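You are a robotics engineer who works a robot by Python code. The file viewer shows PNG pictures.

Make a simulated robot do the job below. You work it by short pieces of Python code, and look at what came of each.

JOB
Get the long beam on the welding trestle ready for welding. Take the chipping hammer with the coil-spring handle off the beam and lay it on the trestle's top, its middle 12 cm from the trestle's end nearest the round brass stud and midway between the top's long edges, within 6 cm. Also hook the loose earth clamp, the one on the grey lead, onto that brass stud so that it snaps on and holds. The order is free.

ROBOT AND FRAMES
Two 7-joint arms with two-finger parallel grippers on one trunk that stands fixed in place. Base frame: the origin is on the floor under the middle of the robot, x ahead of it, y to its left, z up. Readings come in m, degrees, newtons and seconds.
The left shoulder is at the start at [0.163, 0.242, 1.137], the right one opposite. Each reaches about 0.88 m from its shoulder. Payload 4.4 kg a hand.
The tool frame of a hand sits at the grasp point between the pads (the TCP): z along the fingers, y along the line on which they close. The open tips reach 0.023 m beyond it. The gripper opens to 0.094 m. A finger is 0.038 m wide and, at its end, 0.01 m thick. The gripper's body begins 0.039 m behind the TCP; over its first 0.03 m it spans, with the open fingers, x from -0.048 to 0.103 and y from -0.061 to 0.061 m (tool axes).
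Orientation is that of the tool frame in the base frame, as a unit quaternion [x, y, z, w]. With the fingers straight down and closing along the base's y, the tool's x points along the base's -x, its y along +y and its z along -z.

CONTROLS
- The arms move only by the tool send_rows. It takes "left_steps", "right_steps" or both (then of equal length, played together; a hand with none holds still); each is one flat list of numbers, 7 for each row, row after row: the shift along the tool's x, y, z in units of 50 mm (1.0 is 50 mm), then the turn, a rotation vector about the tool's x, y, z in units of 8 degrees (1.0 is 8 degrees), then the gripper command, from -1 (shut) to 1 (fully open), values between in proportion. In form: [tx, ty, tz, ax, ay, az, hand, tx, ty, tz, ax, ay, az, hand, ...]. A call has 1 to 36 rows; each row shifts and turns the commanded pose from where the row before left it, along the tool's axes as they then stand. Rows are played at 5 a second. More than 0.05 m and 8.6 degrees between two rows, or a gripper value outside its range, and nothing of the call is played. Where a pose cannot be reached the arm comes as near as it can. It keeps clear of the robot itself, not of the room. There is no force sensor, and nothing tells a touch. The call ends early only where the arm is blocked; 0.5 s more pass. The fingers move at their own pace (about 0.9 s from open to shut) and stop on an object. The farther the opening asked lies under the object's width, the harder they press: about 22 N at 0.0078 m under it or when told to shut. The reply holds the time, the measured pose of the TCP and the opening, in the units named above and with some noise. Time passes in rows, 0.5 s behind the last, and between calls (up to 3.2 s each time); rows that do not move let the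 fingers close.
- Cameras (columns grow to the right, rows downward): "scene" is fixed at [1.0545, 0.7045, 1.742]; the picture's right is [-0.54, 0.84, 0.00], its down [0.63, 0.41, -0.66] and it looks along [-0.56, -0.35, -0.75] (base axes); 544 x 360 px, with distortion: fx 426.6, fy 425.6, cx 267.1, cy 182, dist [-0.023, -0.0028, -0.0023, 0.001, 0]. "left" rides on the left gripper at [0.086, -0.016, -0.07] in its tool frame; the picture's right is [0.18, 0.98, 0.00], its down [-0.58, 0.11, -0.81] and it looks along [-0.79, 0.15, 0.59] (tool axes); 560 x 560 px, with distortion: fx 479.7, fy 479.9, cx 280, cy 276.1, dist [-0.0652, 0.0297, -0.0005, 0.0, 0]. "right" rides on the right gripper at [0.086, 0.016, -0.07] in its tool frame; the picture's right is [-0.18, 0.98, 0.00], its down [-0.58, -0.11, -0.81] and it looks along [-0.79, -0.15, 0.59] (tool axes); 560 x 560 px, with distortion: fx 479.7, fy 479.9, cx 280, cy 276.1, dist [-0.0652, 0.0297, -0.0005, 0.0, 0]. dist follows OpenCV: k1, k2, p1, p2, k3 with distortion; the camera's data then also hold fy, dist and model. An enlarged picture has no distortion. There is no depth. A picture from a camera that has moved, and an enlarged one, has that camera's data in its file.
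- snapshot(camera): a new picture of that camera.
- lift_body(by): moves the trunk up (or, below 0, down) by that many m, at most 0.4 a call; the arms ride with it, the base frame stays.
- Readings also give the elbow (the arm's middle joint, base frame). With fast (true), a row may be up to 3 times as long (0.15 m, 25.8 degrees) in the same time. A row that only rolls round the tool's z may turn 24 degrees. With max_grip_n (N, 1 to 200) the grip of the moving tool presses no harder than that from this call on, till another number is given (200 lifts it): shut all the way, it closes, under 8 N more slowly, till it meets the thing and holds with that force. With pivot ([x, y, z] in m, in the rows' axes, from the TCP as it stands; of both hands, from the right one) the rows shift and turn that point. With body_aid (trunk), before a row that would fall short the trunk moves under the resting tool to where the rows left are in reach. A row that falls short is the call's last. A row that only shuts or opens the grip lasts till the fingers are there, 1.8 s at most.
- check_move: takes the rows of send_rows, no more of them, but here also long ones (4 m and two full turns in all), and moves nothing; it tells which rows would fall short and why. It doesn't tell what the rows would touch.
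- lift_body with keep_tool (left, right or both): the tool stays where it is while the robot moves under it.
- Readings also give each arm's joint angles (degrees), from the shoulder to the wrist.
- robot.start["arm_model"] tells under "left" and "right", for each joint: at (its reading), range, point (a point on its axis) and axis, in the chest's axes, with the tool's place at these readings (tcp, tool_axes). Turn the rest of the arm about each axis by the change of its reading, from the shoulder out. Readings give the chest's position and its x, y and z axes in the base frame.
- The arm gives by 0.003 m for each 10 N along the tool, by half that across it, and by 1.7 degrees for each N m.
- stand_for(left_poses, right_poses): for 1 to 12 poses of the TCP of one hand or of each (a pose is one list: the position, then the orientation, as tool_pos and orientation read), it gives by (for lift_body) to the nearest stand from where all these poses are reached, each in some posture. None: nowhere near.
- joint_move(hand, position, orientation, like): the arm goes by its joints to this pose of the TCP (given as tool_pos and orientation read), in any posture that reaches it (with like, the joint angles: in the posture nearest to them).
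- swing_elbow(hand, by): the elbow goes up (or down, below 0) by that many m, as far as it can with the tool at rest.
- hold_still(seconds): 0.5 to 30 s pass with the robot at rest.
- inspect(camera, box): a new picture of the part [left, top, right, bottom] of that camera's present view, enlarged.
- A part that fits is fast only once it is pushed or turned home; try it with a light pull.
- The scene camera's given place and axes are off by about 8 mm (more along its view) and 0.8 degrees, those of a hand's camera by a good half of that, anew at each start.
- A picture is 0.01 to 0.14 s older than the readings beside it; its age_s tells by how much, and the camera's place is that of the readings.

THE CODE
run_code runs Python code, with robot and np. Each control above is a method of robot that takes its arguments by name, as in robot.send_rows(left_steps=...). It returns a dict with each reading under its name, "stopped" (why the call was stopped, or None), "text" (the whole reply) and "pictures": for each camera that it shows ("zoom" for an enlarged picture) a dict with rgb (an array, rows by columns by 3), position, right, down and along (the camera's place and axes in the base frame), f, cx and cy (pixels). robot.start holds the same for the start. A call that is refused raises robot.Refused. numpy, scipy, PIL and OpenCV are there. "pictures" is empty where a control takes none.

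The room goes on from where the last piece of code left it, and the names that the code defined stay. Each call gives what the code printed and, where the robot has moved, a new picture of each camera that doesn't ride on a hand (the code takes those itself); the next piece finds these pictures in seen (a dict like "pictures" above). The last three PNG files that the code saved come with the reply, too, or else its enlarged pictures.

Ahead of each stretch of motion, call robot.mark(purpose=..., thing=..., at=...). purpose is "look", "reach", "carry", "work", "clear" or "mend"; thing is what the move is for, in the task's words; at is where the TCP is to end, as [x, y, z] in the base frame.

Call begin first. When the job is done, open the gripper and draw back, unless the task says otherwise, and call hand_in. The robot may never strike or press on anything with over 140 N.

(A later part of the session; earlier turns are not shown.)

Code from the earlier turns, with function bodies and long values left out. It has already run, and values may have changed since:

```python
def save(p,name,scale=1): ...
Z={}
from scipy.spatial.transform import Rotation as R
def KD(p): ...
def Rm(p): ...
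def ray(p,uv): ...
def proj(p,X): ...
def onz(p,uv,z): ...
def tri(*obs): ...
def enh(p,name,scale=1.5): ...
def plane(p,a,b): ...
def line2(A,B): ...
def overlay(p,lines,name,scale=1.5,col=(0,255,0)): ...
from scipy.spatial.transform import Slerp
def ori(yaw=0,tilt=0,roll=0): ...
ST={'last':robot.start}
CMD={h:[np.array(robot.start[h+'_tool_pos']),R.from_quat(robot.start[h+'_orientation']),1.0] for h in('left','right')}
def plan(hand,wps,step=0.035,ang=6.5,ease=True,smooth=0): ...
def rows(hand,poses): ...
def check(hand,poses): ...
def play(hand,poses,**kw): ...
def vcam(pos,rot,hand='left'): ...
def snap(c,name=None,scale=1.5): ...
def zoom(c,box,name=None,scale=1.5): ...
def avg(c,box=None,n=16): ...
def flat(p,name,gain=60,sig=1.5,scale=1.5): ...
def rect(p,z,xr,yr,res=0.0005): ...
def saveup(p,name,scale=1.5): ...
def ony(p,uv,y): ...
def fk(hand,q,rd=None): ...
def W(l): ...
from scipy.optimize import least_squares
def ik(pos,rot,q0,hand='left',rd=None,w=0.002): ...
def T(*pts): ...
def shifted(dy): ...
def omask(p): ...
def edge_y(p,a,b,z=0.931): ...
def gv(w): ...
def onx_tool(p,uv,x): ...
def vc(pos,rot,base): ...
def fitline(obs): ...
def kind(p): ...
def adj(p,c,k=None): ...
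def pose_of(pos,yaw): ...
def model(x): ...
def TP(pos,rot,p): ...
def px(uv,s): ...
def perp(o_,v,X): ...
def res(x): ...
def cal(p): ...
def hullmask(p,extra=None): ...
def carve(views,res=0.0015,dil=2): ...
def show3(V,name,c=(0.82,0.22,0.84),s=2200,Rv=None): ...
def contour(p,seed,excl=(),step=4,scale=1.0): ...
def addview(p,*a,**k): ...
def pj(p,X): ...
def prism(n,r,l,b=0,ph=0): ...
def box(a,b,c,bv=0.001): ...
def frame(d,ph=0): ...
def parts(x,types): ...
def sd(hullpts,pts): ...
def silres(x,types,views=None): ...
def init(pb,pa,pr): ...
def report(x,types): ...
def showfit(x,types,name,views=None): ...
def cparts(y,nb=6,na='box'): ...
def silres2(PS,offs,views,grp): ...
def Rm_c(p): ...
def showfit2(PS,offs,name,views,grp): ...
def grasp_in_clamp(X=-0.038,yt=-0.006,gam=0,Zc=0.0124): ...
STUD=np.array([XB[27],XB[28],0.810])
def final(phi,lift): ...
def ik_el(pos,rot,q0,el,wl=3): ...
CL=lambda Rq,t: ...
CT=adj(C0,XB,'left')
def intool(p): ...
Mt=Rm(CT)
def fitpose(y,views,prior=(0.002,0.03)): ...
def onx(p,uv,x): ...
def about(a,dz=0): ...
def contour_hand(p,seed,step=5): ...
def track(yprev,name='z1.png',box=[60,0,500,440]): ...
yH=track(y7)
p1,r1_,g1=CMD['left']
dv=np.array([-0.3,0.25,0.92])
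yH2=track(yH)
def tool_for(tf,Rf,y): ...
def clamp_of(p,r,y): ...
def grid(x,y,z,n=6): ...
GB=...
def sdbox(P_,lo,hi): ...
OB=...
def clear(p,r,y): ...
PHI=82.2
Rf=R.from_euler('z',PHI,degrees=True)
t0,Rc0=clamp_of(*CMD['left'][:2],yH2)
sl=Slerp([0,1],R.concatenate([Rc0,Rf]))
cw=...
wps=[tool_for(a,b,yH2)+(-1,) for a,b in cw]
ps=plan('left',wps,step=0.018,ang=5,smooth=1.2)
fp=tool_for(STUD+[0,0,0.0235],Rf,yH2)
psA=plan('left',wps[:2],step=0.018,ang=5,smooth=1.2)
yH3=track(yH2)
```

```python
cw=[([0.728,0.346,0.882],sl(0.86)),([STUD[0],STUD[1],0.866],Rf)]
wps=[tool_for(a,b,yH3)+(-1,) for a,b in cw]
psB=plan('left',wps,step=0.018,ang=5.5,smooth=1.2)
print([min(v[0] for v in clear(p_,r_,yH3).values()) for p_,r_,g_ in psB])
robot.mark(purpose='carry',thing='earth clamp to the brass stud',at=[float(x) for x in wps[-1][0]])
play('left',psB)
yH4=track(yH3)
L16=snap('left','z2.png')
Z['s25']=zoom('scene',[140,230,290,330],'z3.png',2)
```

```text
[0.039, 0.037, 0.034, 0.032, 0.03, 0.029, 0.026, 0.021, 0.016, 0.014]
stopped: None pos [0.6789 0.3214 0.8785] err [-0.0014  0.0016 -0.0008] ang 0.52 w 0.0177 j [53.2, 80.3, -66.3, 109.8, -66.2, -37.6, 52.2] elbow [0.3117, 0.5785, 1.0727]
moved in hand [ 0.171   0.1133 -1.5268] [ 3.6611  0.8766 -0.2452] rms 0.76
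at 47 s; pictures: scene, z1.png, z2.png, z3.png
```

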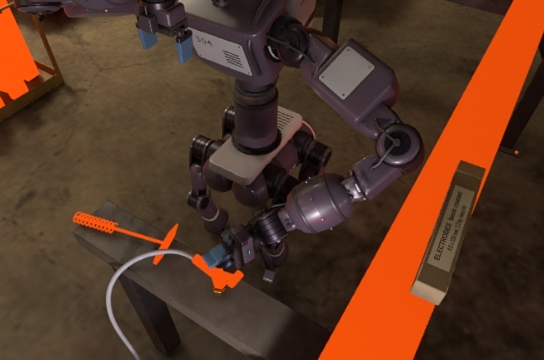

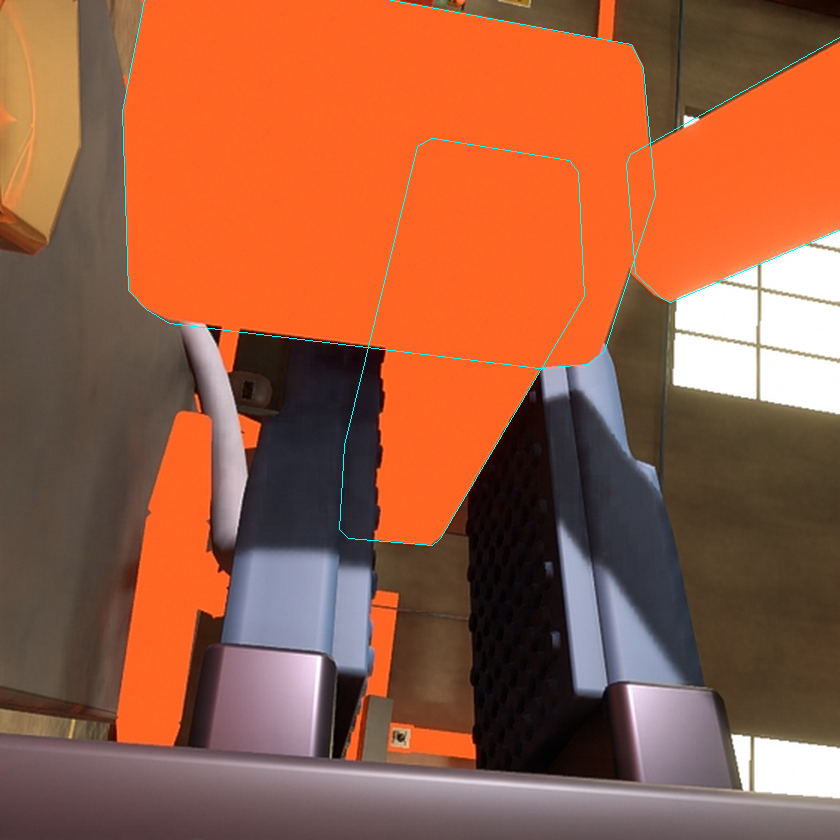

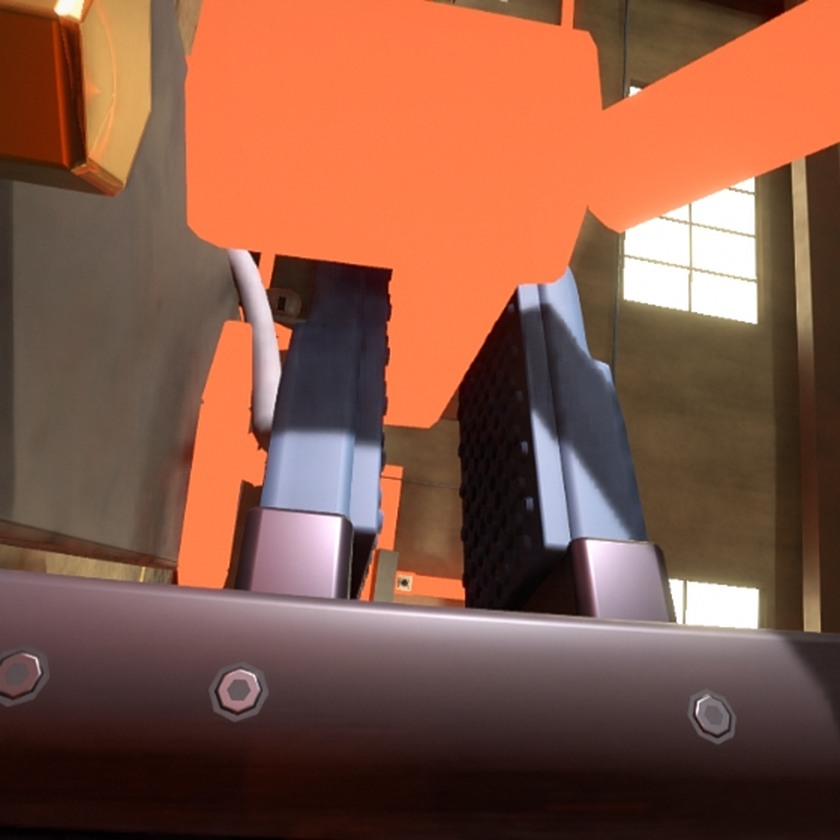

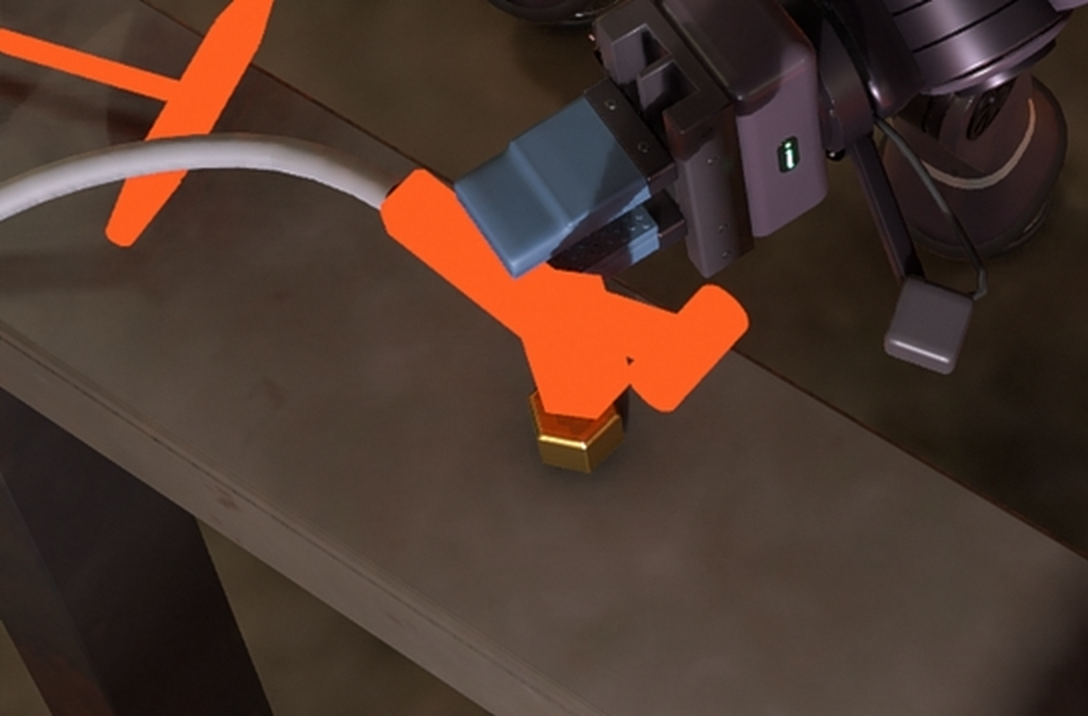

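```python
Z['c10']=zoom('left',[0,0,170,170],'z1.png'); Z['s26']=zoom('scene',[186,250,250,302],'z2.png',2); Z['c11']=zoom('left',[100,0,560,320])
cams=[cal(snap('left')) for i in range(8)]
tr=R.from_matrix([Rm(c).T@Mt for c in cams]).mean(); tp=np.mean([c['position'] for c in cams],0)-tr.apply(CT['position'])
def inworld(p):
    q=intool(p); q['position']=tp+tr.apply(q['position'])
    for k in('right','down','along'): q[k]=tr.apply(q[k])
    return q
def near_model(q,pts,y,tol):
    D=np.min([sd(pj(q,Vt)[0],pts)*pj(q,Vt)[1]/q['f'] for Vt in cparts(y)],0); return pts[np.abs(D)<tol]
def refit(p,y,tols=(0.0015,0.0008,0.0005)):
    q=intool(p); uv,_=pj(q,y[None,:3]); q,pts=contour_hand(p,(int(uv[0,0]),int(max(uv[0,1],10))),step=4)
    for t_ in tols:
        v=[(q,near_model(q,pts,y,t_))]; y,d,rms=fitpose(y,v,prior=(0.004,0.06))
    print('n',len(v[0][1]),'of',len(pts),'rms',round(rms,2)); return y,v
yH5,v=refit(Z['c11'],yH4); showfit2(cparts(yH5),np.zeros((1,2)),'z3.png',v,[0])
print(yH5[:3],np.degrees((R.from_rotvec(yH5[3:6])*R.from_rotvec(yH2[3:6]).inv()).as_rotvec()))
t_,R_=clamp_of(tp,tr,yH5); print('centre',t_,'mouth',t_+R_.apply([0,0,-0.0225]),'axis',R_.apply([0,0,1]),'X',R_.apply([1,0,0]))
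print(Z['c10']['f'],tp,tr.as_matrix().T)
```

```text
n 252 of 285 rms 0.15
[ 0.0382 -0.0126  0.0152] [1.8093 2.0716 0.0276]
centre [0.7068 0.3515 0.862 ] mouth [0.7056 0.352  0.8395] axis [ 0.0562 -0.0227  0.9982] X [0.1258 0.9919 0.0155]
1507.6 [0.6787 0.3217 0.8753] [[ 0.3788  0.9255 -0.0036]
 [ 0.0358 -0.0108  0.9993]
 [ 0.9248 -0.3786 -0.0373]]
at 47 s; pictures: z1.png, z2.png, z3.png
```

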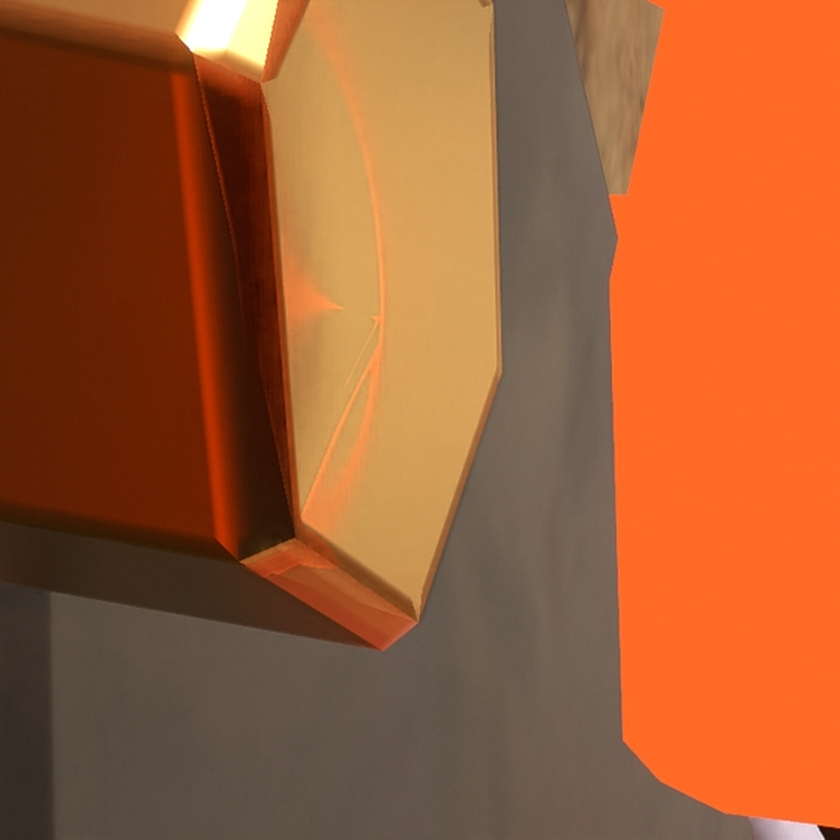

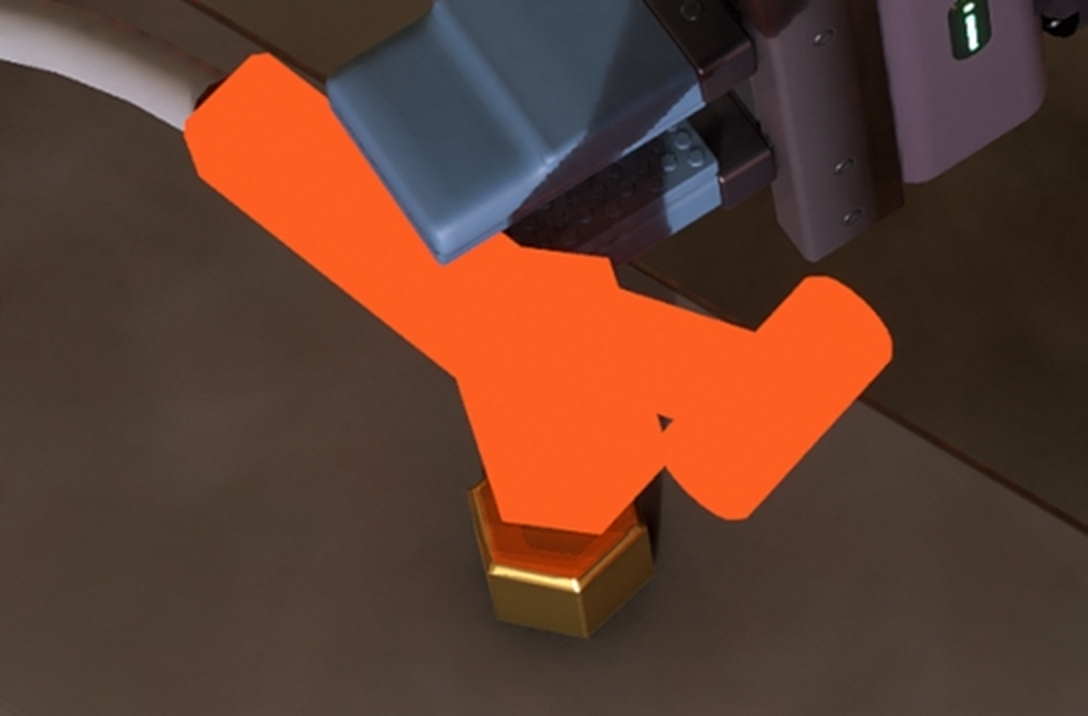

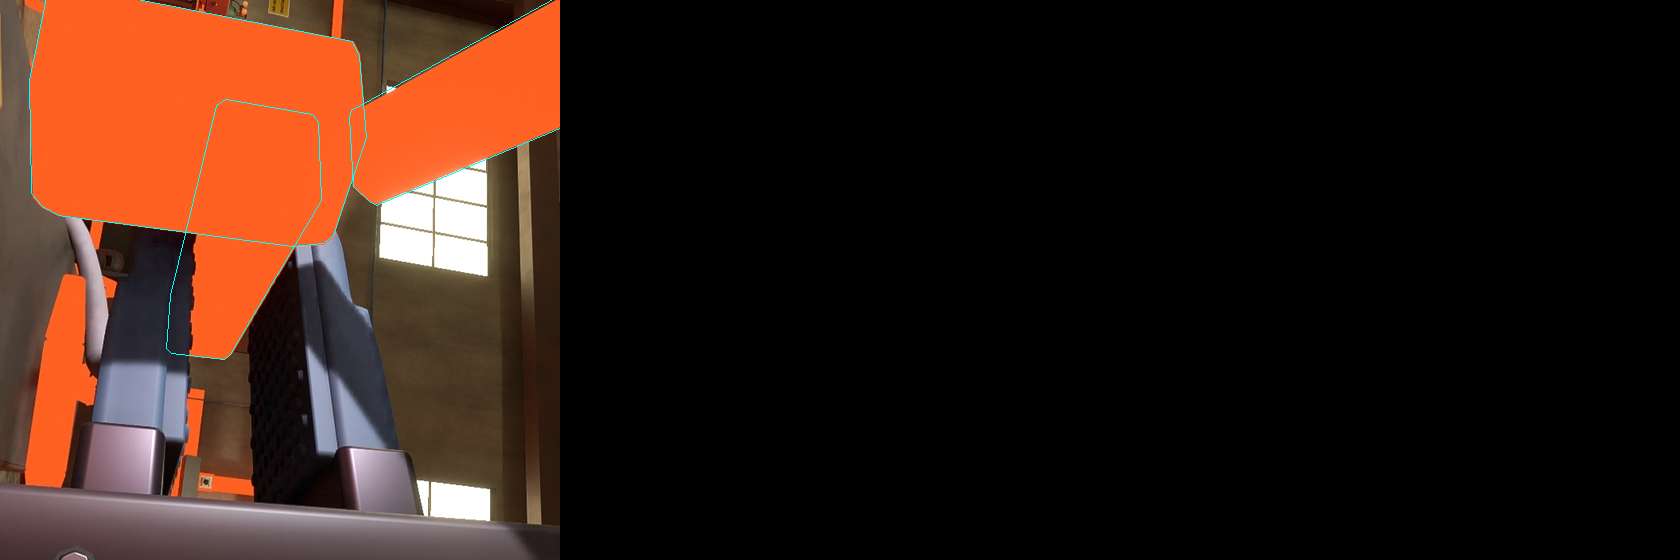

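```python
yW=yH5.copy(); yW[:3]=t_; yW[3:6]=R_.as_rotvec()
s26=cal(Z['s26']); pts26=contour(Z['s26'],[(550,400)],[[(320,80),(440,0),(760,0),(760,170),(620,262),(520,250),(440,270)],[(470,478),(497,520),(600,535),(640,505),(660,570),(590,645),(490,630)]],scale=2,step=3)
pts26=near_model(s26,pts26,yW,0.004)
c10=inworld(Z['c10']); c11w=inworld(Z['c11']); pts11=v[0][1]
HS=[((299,540),'i',3),((418,622),'i',4),((501,374),'i',5),((264,82),'i',2),((492,3),'i',0),((240,560),'o',3),((385,650),'o',4),((180,40),'o',2)]
SS=[((446,540),'b',0),((566,562),'b',1),((652,476),'b',2),((553,502),'o',1),((438,478),'o',0),((642,421),'o',2),((409,372),'o',5),((550,483),'i',1),((445,463),'i',0),((501,294),'i',4),((631,410),'i',2)]
def hexpt(h,k,i):
    x,y,zt,r,a,b,hh=h; rr=r-b if k=='i' else r; z={'i':zt,'o':zt-b,'b':zt-hh}[k]; return np.array([x+rr*np.cos(a+i*np.pi/3),y+rr*np.sin(a+i*np.pi/3),z])
def shiftcam(p,o):
    q=dict(p); q['position']=p['position']-Rm_c(p).T@np.r_[o,0]; return q
def f(x,HSx):
    h=x[:7]; yy=yW.copy(); yy[:3]+=x[7:10]; yy[3:6]=(R.from_rotvec(x[10:13])*R_).as_rotvec(); o=x[13:15]; out=[]
    for uv,k,i in HSx: out+=list(perp(*ray(c10,px(uv,1.5)),hexpt(h,k,i))/0.0002)
    for uv,k,i in SS: out+=list(perp(*ray(shiftcam(cal(Z['s15']),o),px(uv,2)),hexpt(h,k,i))/0.0004)
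    PS=cparts(yy)
    return np.r_[out,silres2(PS,np.array([o]),[(s26,pts26)],[0])/1.0,silres2(PS,np.zeros((1,2)),[(c11w,pts11)],[0])/0.6,o/0.003]
for sh in range(6):
    HSx=[(uv,k,(i+sh)%6) for uv,k,i in HS]
    HSx=[(uv,k,{0:1,5:0,4:5,3:4,2:3}.get((i-sh)%6)) for uv,k,i in HSx] if False else HSx
    x0=np.r_[STUD[:2],0.829,0.0157,-0.136,0.0015,0.0187,np.zeros(8)]
    print(sh,round(float(np.sum(f(x0,HSx)[:24]**2))))
for i in range(6): print(i,(proj(c10,hexpt(x0[:7],'i',i))+0.5)*1.5)
```

```text
0 1050
1 29159
2 73290
3 87689
4 64123
5 21616
0 [[519.9558  54.9875]]
1 [[ 413.5715 -113.5623]]
2 [[304.956  176.0923]]
3 [[339.0806 596.9977]]
4 [[452.8676 657.663 ]]
5 [[529.6999 405.9734]]
at 47 s; pictures: none, as the robot has not moved
```

```python
s=least_squares(lambda x:f(x,HS),x0,loss='soft_l1',x_scale=[.001]*4+[.03,.001,.001]+[.001]*3+[.02]*3+[.001]*2); x=s.x
print('hex',x[:7],'clamp d',x[7:10],np.degrees(x[10:13]),'off',x[13:]); print(np.round(s.fun[:57],1), np.sqrt(np.mean(s.fun[57:]**2)))
HX=x[:7].copy()
tW=t_+x[7:10]; RW=R.from_rotvec(x[10:13])*R_
print('mouth',tW+RW.apply([0,0,-0.0225]),'axis',RW.apply([0,0,1]),'X az',np.degrees(np.arctan2(*RW.apply([1,0,0])[1::-1])))
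yH6=yH5.copy(); yH6[:3]=tr.inv().apply(tW-tp); yH6[3:6]=(tr.inv()*RW).as_rotvec()
print('near edge',[onz(inworld(L16),px(uv,1.5),0.810) for uv in [(2,535),(175,566)]])
Rf=R.from_euler('z',90+np.degrees(HX[4]),degrees=True)
for z in (HX[2]+0.0225, 0.8335):
    fp=tool_for([HX[0],HX[1],z],Rf,yH6); print(fp[0],{k:round(float(sdbox(fp[0]+fp[1].apply(v),*OB['trestle'])),4) for k,v in GB.items()})
for X in(-0.018,-0.056): print([yH6[:3]+R.from_rotvec(yH6[3:6]).apply([X,0.0095,z]) for z in (0.0035,0.0213)])
```

```text
hex [ 0.7108  0.3502  0.8277  0.0161 -0.1749  0.0016  0.0181] clamp d [ 0.0001 -0.0001  0.    ] [-0.4391 -0.3336  0.4385] off [ 0.0008 -0.0028]
[ 0.7  0.6 -0.5  0.4  0.2  0.1  0.5  0.2  0.2 -0.3 -0.1 -0.2 -0.2 -0.3
  0.3 -0.   0.2 -0.4 -0.1  0.2 -0.6 -0.5 -1.2  1.4 -1.2  0.2  0.3 -0.1
 -0.   0.1 -0.2  1.3 -0.4  0.   0.3 -0.1  0.6 -0.9  0.1 -1.   0.2  0.3
 -0.4 -0.5  0.3  0.8  0.4 -0.4  0.7 -0.5 -0.  -0.3 -0.4  0.3 -0.   0.2
 -0.1] 0.2692154354505296
mouth [0.7058 0.3517 0.8395] axis [ 0.0506 -0.0147  0.9986] X az 83.21638666108046
near edge [array([0.6549, 0.305 , 0.81  ]), array([0.6558, 0.1418, 0.81  ])]
[0.6804 0.3224 0.8625] {'rail': -0.001, 'block': 0.0349, 'cam': 0.0166, 'fing': 0.0281, 'wrist': 0.0536}
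[0.6804 0.3224 0.8458] {'rail': -0.001, 'block': 0.0199, 'cam': -0.0001, 'fing': 0.0114, 'wrist': 0.0536}
[array([ 0.0183, -0.009 ,  0.011 ]), array([0.0183, 0.0088, 0.0113])]
[array([-0.0183, -0.0091,  0.0212]), array([-0.0183,  0.0087,  0.0215])]
at 47 s; pictures: none, as the robot has not moved
```

```python
def toolhit(p,uv,axis,val,tp_,tr_):
    o_,v=ray(p,uv); o_=tr_.inv().apply(o_-tp_); v=tr_.inv().apply(v); return o_+v*(val-o_[axis])/v[axis]
s26s=shiftcam(s26,x[13:15]); s25s=shiftcam(cal(Z['s25']),x[13:15])
print(toolhit(s26s,px((814,262),2),2,-0.039,tp,tr), toolhit(s25s,px((676,112),2),2,-0.039,tp,tr))
# same corner in the earlier hover picture
tpa=np.array([0.7816,0.1655,0.8577]); tra=R.from_quat([0.6555,0.6934,0.2991,-0.0123])
def camtool(p,tp_,tr_):
    q=dict(p); q.pop('M',None); q['position']=tr_.inv().apply(p['position']-tp_)
    for k in('right','down','along'): q[k]=tr_.inv().apply(p[k])
    return q
a_=camtool(shiftcam(cal(Z['s20']),np.array([0.0015,-0.0002])),tpa,tra)
print(tri((a_,px((580,68),2)),(camtool(s26s,tp,tr),px((814,262),2))),tri((a_,px((316,212),2)),(camtool(s25s,tp,tr),px((676,112),2))))
print(toolhit(cal(Z['s20']),px((197,193),2),2,-0.039,tpa,tra))
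for phi in (80,85,90,95,100):
    fp=tool_for([HX[0],HX[1],0.8335],R.from_euler('z',phi,degrees=True),yH6)
    print(phi,[round(float((fp[0]+fp[1].apply([sx,-0.05,-0.039]))[0]),4) for sx in(0.024,0.028,-0.024)],'cam x',round(float((fp[0]+fp[1].apply([0.105,-0.03,-0.055]))[0]),4),round(float((fp[0]+fp[1].apply([0.105,-0.031,-0.055]))[2]),4))
```

```text
[ 0.0263 -0.0457 -0.039 ] [ 0.0279  0.0615 -0.039 ]
(array([ 0.0251, -0.0464, -0.0399]), [0.0011, 0.0011]) (array([ 0.0205,  0.0461, -0.0413]), [0.0019, 0.0019])
[-0.0306  0.0427 -0.039 ]
80 [0.6562, 0.6579, 0.6356] cam x 0.6763 0.8142
85 [0.6555, 0.6569, 0.6387] cam x 0.6686 0.8142
90 [0.6552, 0.6563, 0.6424] cam x 0.6612 0.8142
95 [0.6554, 0.6561, 0.6466] cam x 0.6541 0.8142
100 [0.656, 0.6563, 0.6514] cam x 0.6475 0.8142
at 47 s; pictures: none, as the robot has not moved
```

```python
def measure(n=6):
    cams=[cal(snap('left')) for i in range(n)]
    r=R.from_matrix([Rm(c).T@Mt for c in cams]).mean(); return np.mean([c['position'] for c in cams],0)-r.apply(CT['position']),r
dP=CMD['left'][0]-tp; dR=CMD['left'][1]*tr.inv(); print(dP,np.degrees(dR.as_rotvec()))
Rf=R.from_euler('z',82,degrees=True)
def cmd_for(zm,xy=HX[:2],Rq=None,y=None):
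    Rq=Rq or Rf; p,r=tool_for(np.r_[xy,zm]+Rq.apply([0,0,0.0225]),Rq,yH6 if y is None else y); return (p+dP,dR*r,-1)
ps=[cmd_for(z) for z in (0.8375,0.835,0.8315,0.829)]
robot.mark(purpose='carry',thing='earth clamp onto the brass stud',at=[float(a) for a in ps[-1][0]])
play('left',ps)
def state(y,tag=''):
    global tp,tr
    tp,tr=measure(); p=zoom('left',[100,0,560,320]); y,v=refit(p,y,tols=(0.003,0.0015,0.0008,0.0005))
    t,Rq=clamp_of(tp,tr,y); print('in hand',y[:3],np.degrees((R.from_rotvec(y[3:6])*R.from_rotvec(yH2[3:6]).inv()).as_rotvec()))
    print('mouth',t+Rq.apply([0,0,-0.0225]),'axis',Rq.apply([0,0,1]),'az',round(np.degrees(np.arctan2(*Rq.apply([1,0,0])[1::-1])),1),'tool err',(tp+dP-CMD['left'][0])*1000,np.degrees((dR*tr*CMD['left'][1].inv()).as_rotvec()))
    return y
yH7=state(yH6)
L17=snap('left','z1.png'); Z['s27']=zoom('scene',[186,250,250,302],'z2.png',2)
```

```text
[ 0.0015 -0.002   0.0041] [-0.1839 -0.414   0.2296]
stopped: None pos [0.6815 0.3214 0.8661] err [-0.0014  0.002  -0.0018] ang 0.29 w 0.0177 j [51.5, 77.6, -65.5, 106.4, -74.2, -40.0, 57.4] elbow [0.3135, 0.5758, 1.0544]
n 255 of 278 rms 0.15
in hand [ 0.0382 -0.0126  0.0145] [ 3.3484  2.5755 -0.0628]
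mouth [0.7084 0.3496 0.8309] axis [ 0.0199 -0.0126  0.9997] az 82.5 tool err [-1.2287 -1.3816  1.6406] [-0.2304 -0.6457  0.3999]
at 48 s; pictures: scene, z1.png, z2.png
```

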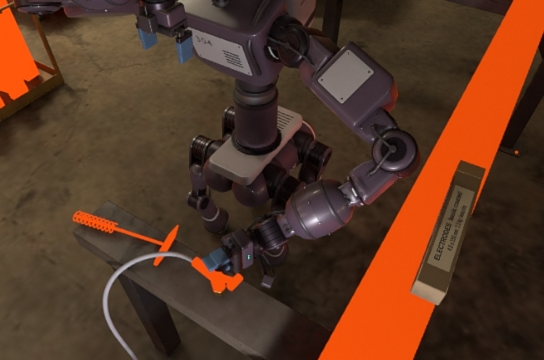

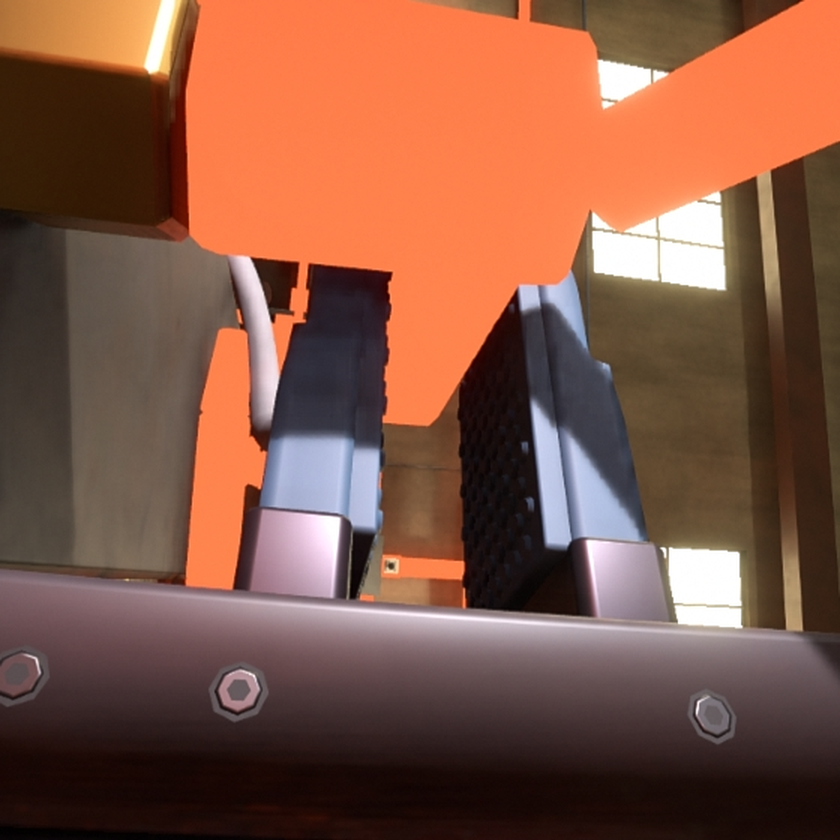

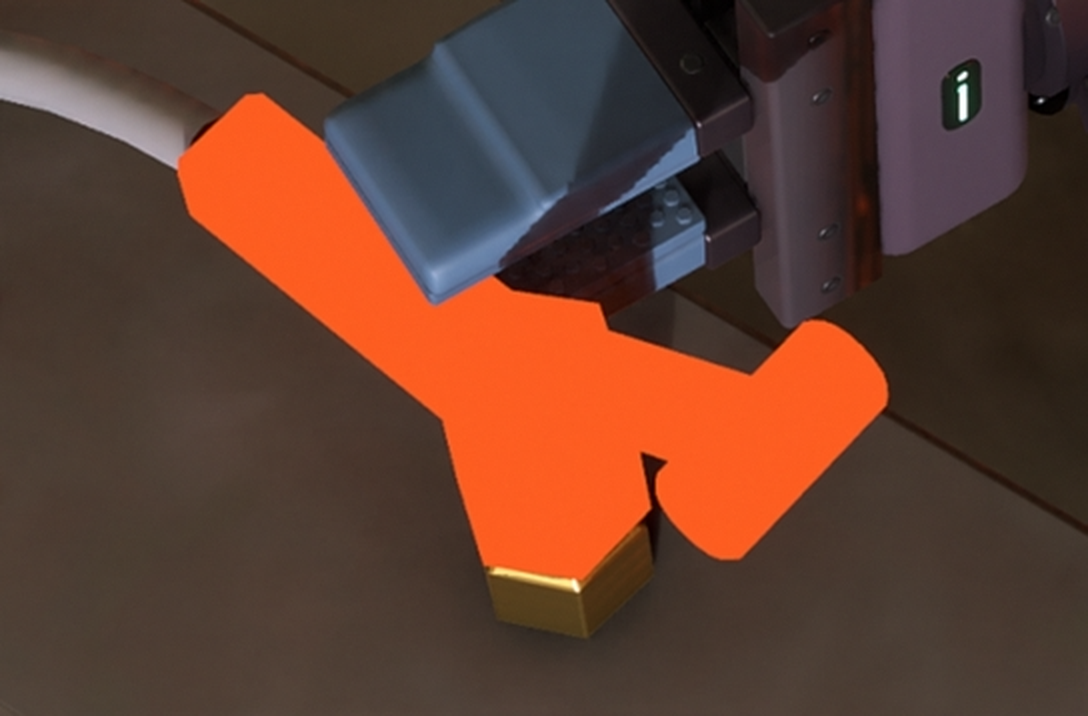

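```python
Z['c12']=zoom('left',[0,0,180,180],'z1.png')
def hexlines(h):
    return [[hexpt(h,k,i) for i in range(7)] for k in 'iob']+[[hexpt(h,'o',i),hexpt(h,'b',i)] for i in range(6)]
overlay(inworld(Z['c12']),hexlines(HX),'z2.png')
t,Rq=clamp_of(tp,tr,yH7); yW=yH7.copy(); yW[:3]=t; yW[3:6]=Rq.as_rotvec()
s27=shiftcam(cal(Z['s27']),x[13:15])
pts27=near_model(s27,contour(Z['s27'],[(550,450)],[[(315,120),(440,0),(760,0),(760,200),(610,305),(510,292),(435,310)]],scale=2,step=3),yW,0.004)
y_,d,rms=fitpose(yW,[(s27,pts27)],prior=(0.002,0.005)); print('scene says clamp shifted by',d[:3]*1000,rms)
```

```text
scene says clamp shifted by [ 1.9035  0.5155 -2.3051] 0.21752820380407864
at 48 s; pictures: z1.png, z2.png
```

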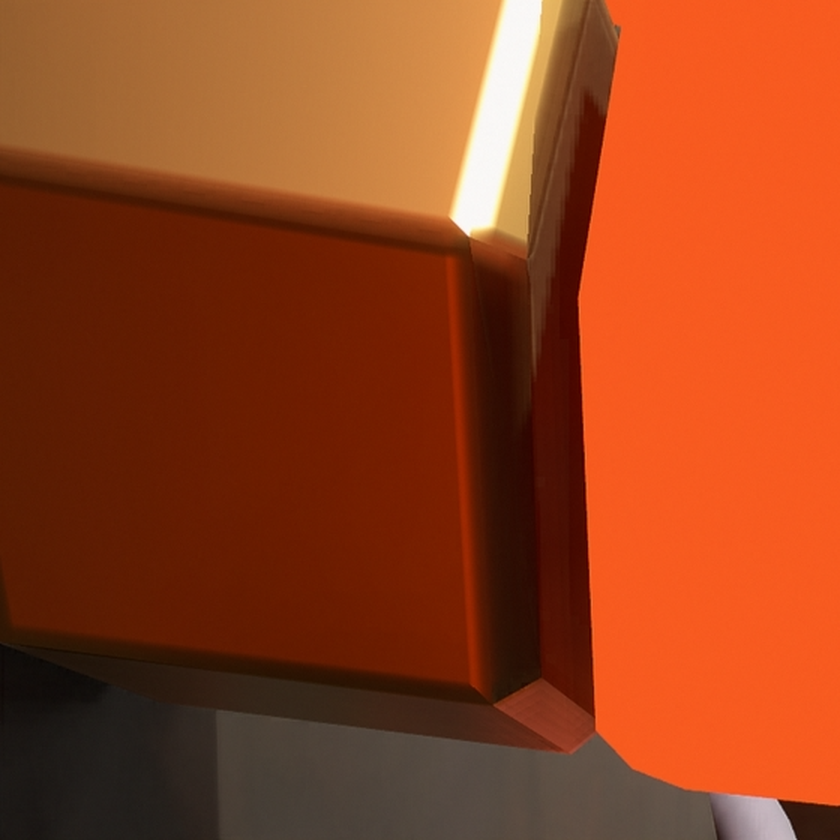

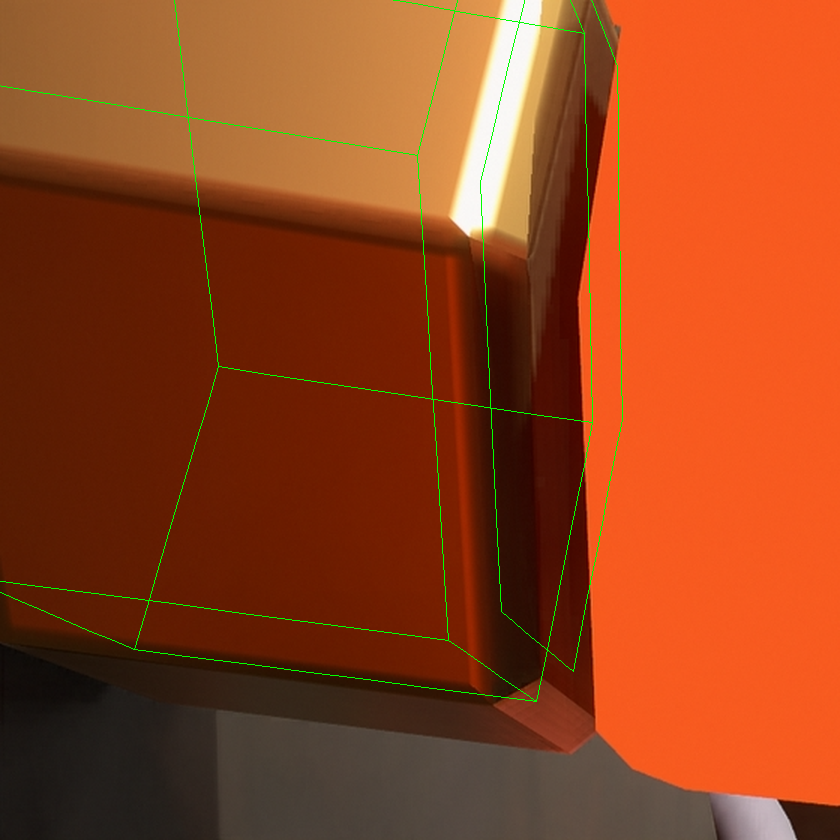

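```python
def rel(y,tag=''):
    """socket mouth relative to the stud from the scene camera"""
    p=zoom('scene',[186,250,250,302],'z2.png',2); sp=shiftcam(cal(p),x[13:15])
    t,Rq=clamp_of(tp,tr,y); yW=y.copy(); yW[:3]=t; yW[3:6]=Rq.as_rotvec()
    pts=contour(p,[tuple(pj(sp,t[None])[0][0])],step=3); w=ST['last']['left_gripper_width']
    F=tp+tr.apply([[a,w/2+b,c] for a in(-.021,.021) for b in(-.001,0.0145) for c in(-.04,0.025)]); pts=pts[sd(pj(sp,F)[0],pts)>5]
    for tol in(0.004,0.002,0.001):
        yW2,d,rms=fitpose(yW if tol==0.004 else yW2,[(sp,near_model(sp,pts,yW if tol==0.004 else yW2,tol))],prior=(0.002,0.01))
    Rq=R.from_rotvec(yW2[3:6]); print('scene mouth',yW2[:3]+Rq.apply([0,0,-0.0225]),'stud',HX[:3],'rms',round(rms,2)); return yW2
p1,r1_,g1=CMD['left']
robot.mark(purpose='work',thing='press the earth clamp onto the brass stud',at=[float(a) for a in p1-[0,0,0.018]])
play('left',[(p1+[0.0003,0,-0.002],r1_,-1),(p1+[0.0003,0,-0.004],r1_,-1)])
yH8=state(yH7); rel(yH8); L18=snap('left','z1.png')
```

```text
stopped: None pos [0.6814 0.3213 0.8643] err [-0.0018  0.0019  0.0004] ang 1.17 w 0.0177 j [51.1, 77.1, -65.5, 105.8, -75.4, -40.7, 58.1] elbow [0.3142, 0.5752, 1.0488]
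n 256 of 274 rms 0.14
in hand [ 0.0381 -0.0126  0.0147] [ 2.9539  2.5923 -0.0891]
mouth [0.7092 0.3496 0.8302] axis [-0.001  -0.0058  1.    ] az 82.6 tool err [-1.4147 -1.0611  4.5935] [-0.4515 -1.4844  0.4967]
scene mouth [0.7102 0.3493 0.8253] stud [0.7108 0.3502 0.8277] rms 0.21
at 48 s; pictures: scene, z2.png, z1.png
```

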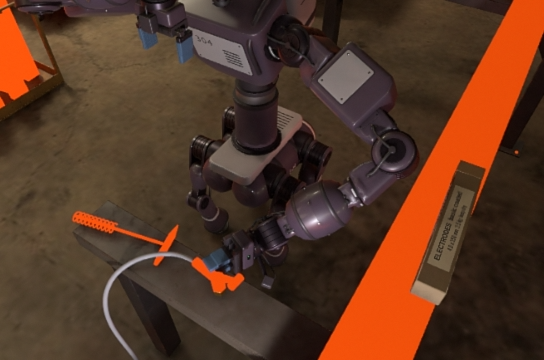

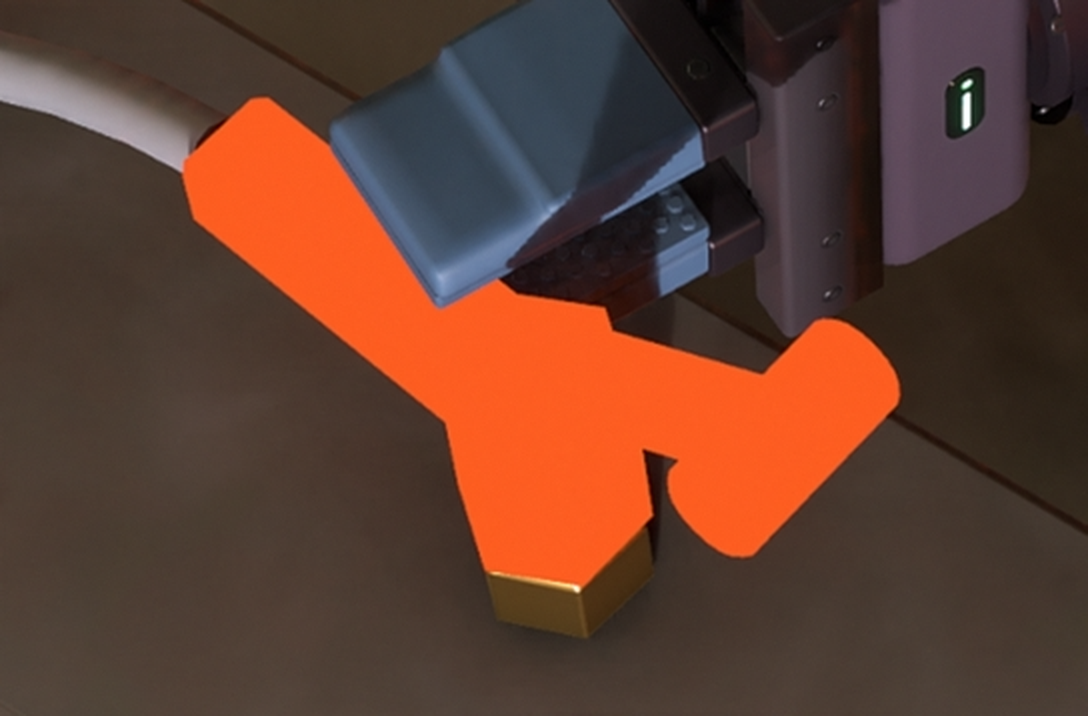

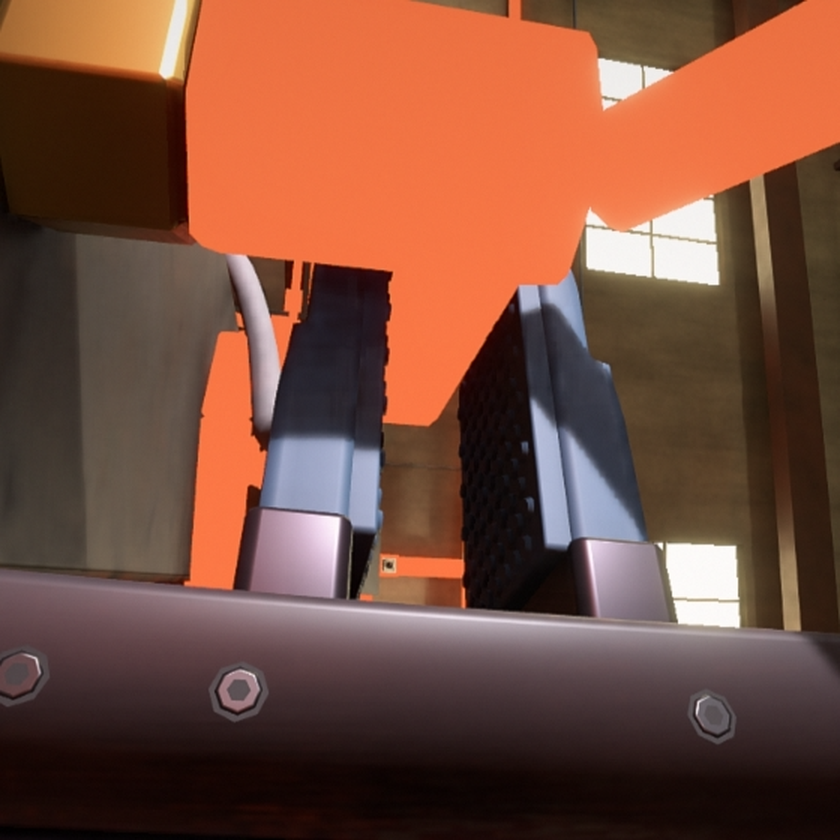

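```python
PC,RC_=p1+[0.0003,0,-0.001],r1_   # command at first touch
def press(k): return (PC+[0,0,-0.003*k],RC_*R.from_euler('x',0.86*max(k-1,0),degrees=True),-1)
robot.mark(purpose='work',thing='press the earth clamp home on the brass stud',at=[float(a) for a in press(4)[0]])
play('left',[press(2),press(3),press(4)])
yH9=state(yH8); rel(yH9); L19=snap('left','z1.png')
```

```text
stopped: None pos [0.6812 0.3214 0.8646] err [-0.002   0.002   0.0097] ang 2.7 w 0.0178 j [51.2, 77.2, -65.4, 105.7, -74.6, -39.7, 57.8] elbow [0.3147, 0.5736, 1.0489]
n 255 of 270 rms 0.14
in hand [ 0.0382 -0.0125  0.015 ] [2.0285 2.5943 0.068 ]
mouth [0.7099 0.3507 0.8301] axis [ 0.0004 -0.0061  1.    ] az 82.6 tool err [-0.7832  0.0769 13.871 ] [-1.2468 -2.8613  0.5012]
scene mouth [0.7103 0.3495 0.8256] stud [0.7108 0.3502 0.8277] rms 0.2
at 49 s; pictures: scene, z2.png, z1.png
```

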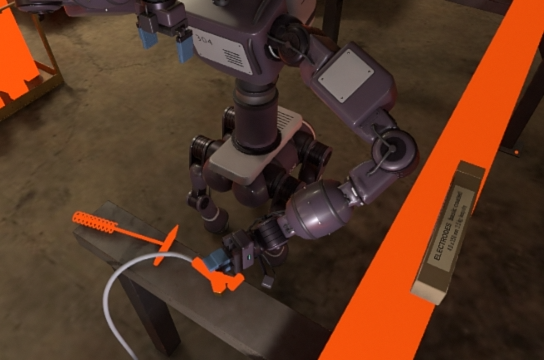

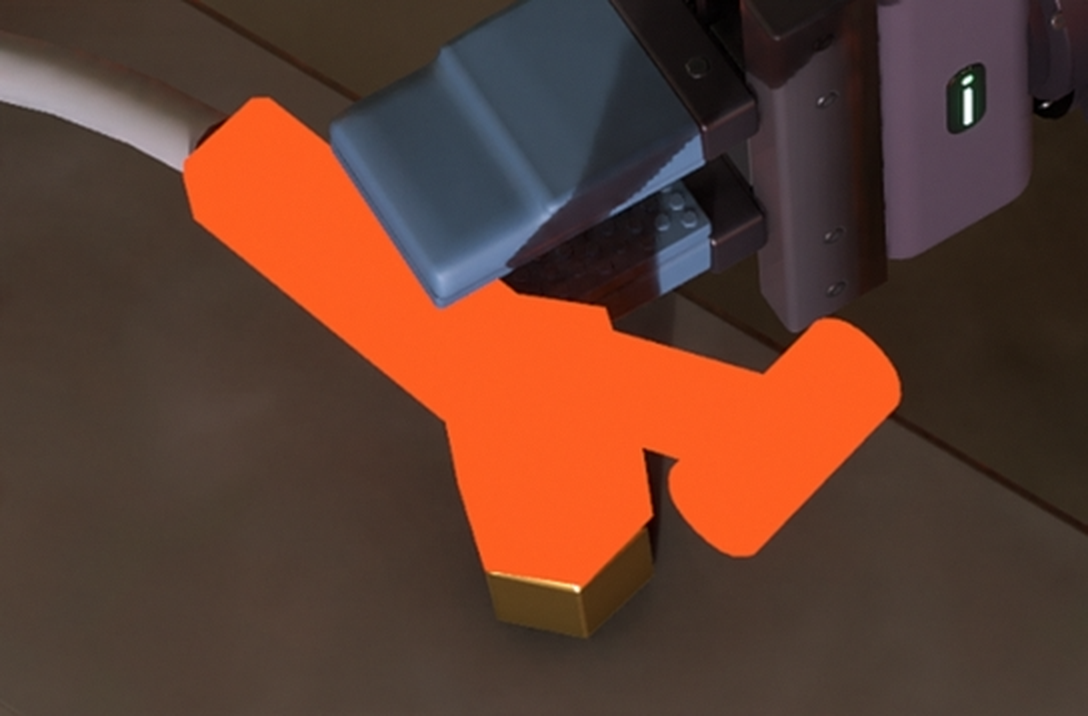

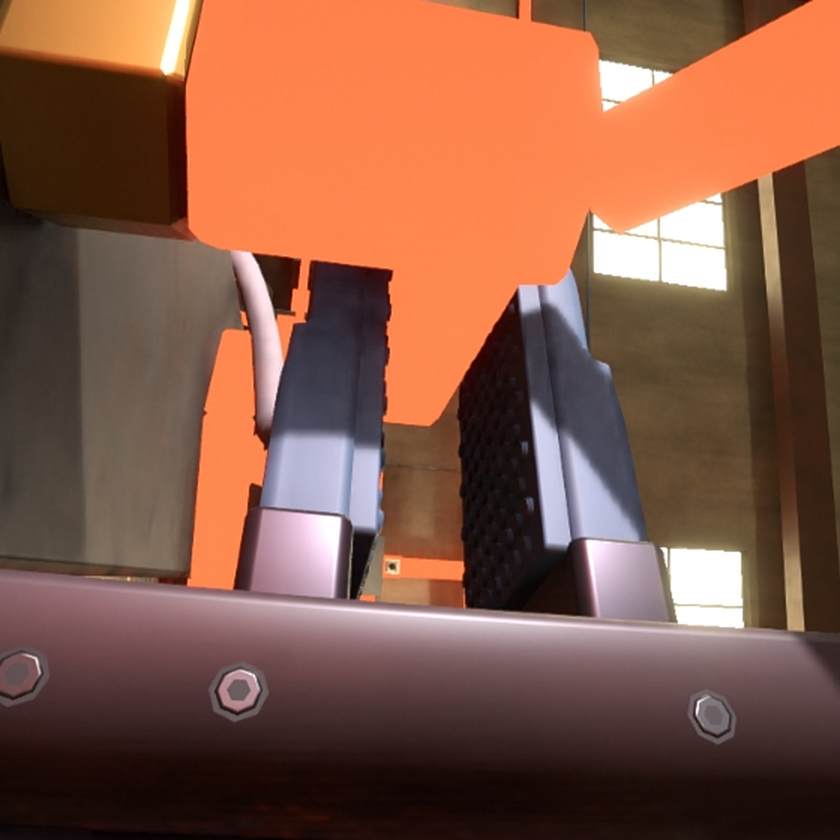

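```python
def pull(k): return (PC+[0,0,0.003*k],RC_*R.from_euler('x',-0.86*(k+1),degrees=True),-1)
robot.mark(purpose='work',thing='light pull to check the earth clamp holds on the brass stud',at=[float(a) for a in pull(1.7)[0]])
play('left',[press(2),pull(0),pull(1),pull(1.7)])
yH10=state(yH9); rel(yH10); L20=snap('left','z1.png')
```

```text
stopped: None pos [0.6814 0.3215 0.8644] err [-0.0018  0.0021 -0.0076] ang 0.99 w 0.018 j [52.1, 77.8, -66.8, 106.3, -75.7, -41.7, 58.6] elbow [0.3157, 0.577, 1.0528]
n 257 of 278 rms 0.14
in hand [ 0.0381 -0.0126  0.0145] [ 3.1246  2.8137 -0.0815]
mouth [0.7091 0.3502 0.8304] axis [-0.0032 -0.003   1.    ] az 82.6 tool err [-1.6143 -0.3017 -3.2415] [0.2346 0.3659 0.2849]
scene mouth [0.7103 0.3495 0.8256] stud [0.7108 0.3502 0.8277] rms 0.2
at 50 s; pictures: scene, z2.png, z1.png
```

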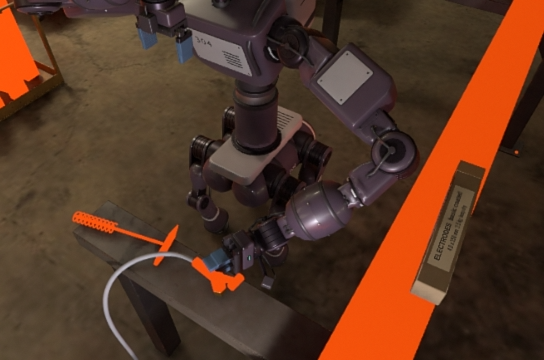

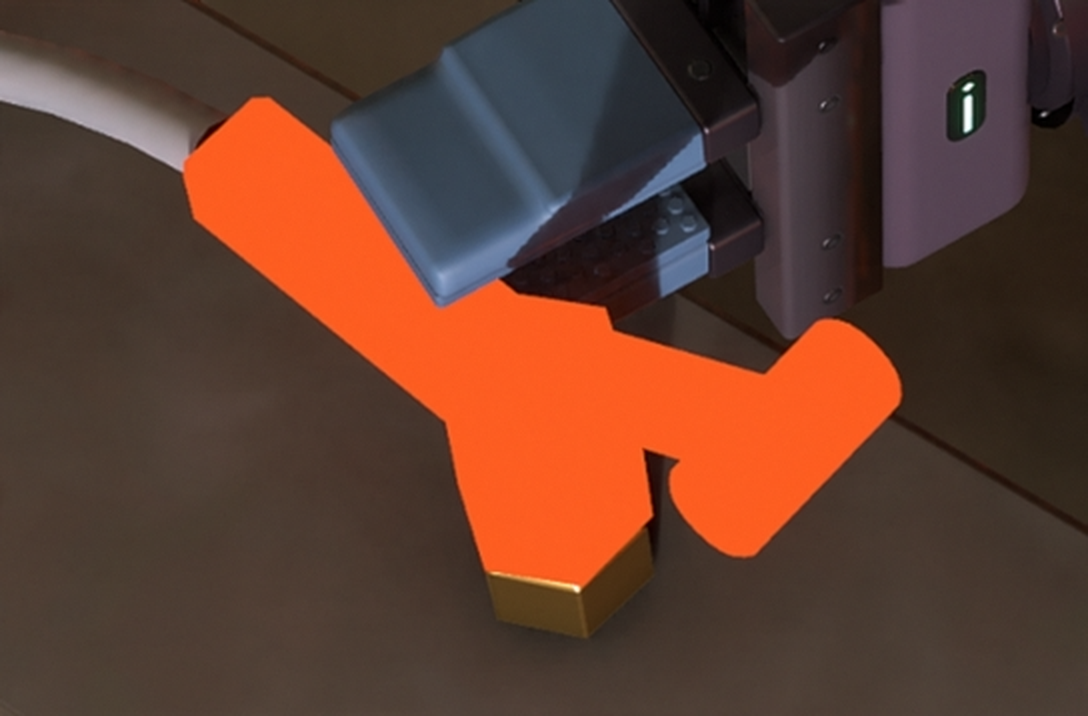

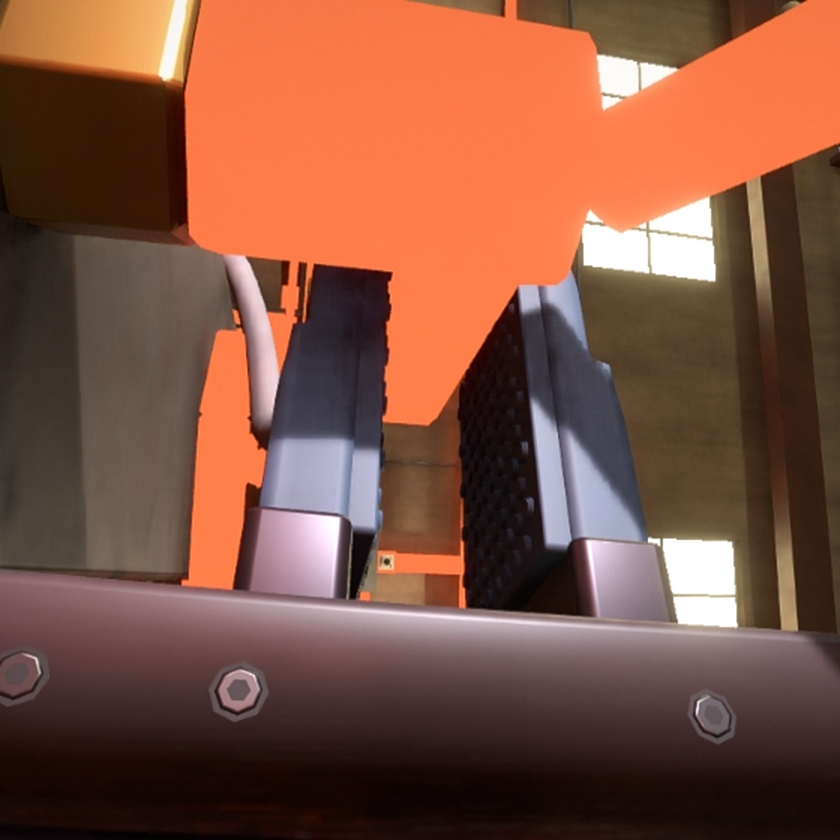

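```python
n0=pull(0); b=-n0[1].apply([0,0,1]); b[2]=0
END=n0[0]+b*0.075+[0,-0.02,0.09]
robot.mark(purpose='clear',thing='earth clamp',at=[float(a) for a in END])
play('left',[(n0[0],n0[1],-1),(n0[0],n0[1],gv(0.04))])
ps=plan('left',[(n0[0]+b*0.04+[0,0,0.002],n0[1],gv(0.04)),(END,n0[1],1.0)],step=0.022,smooth=0.7)
print([min(v[0] for v in clear(p_,r_,yH10).values() if v[1]!='clamp') if any(v[1]!='clamp' for v in clear(p_,r_,yH10).values()) else None for p_,r_,g_ in ps])
r=check('left',ps)
if 'every row' in r['text']: play('left',ps)
Z['f1']=zoom('scene',[55,185,265,345],'z1.png',2); Z['f2']=zoom('scene',[186,250,250,302],'z2.png',2); LF=snap('left','z3.png')
```

```text
stopped: None pos [0.6816 0.3197 0.864 ] err [-0.0016  0.0003 -0.0029] ang 0.21 w 0.0402 j [52.2, 77.4, -66.8, 106.1, -75.0, -41.1, 58.1] elbow [0.3155, 0.5738, 1.0503]
[0.003, 0.014, None, None, None, None, None, None, None]
every row is in reach
stopped: None pos [0.612  0.3303 0.9543] err [-0.0023  0.0013 -0.0026] ang 0.4 w 0.0936 j [48.2, 93.7, -62.2, 125.5, -65.6, -43.7, 53.2] elbow [0.266, 0.6042, 1.1402]
at 53 s; pictures: scene, z1.png, z2.png, z3.png
```

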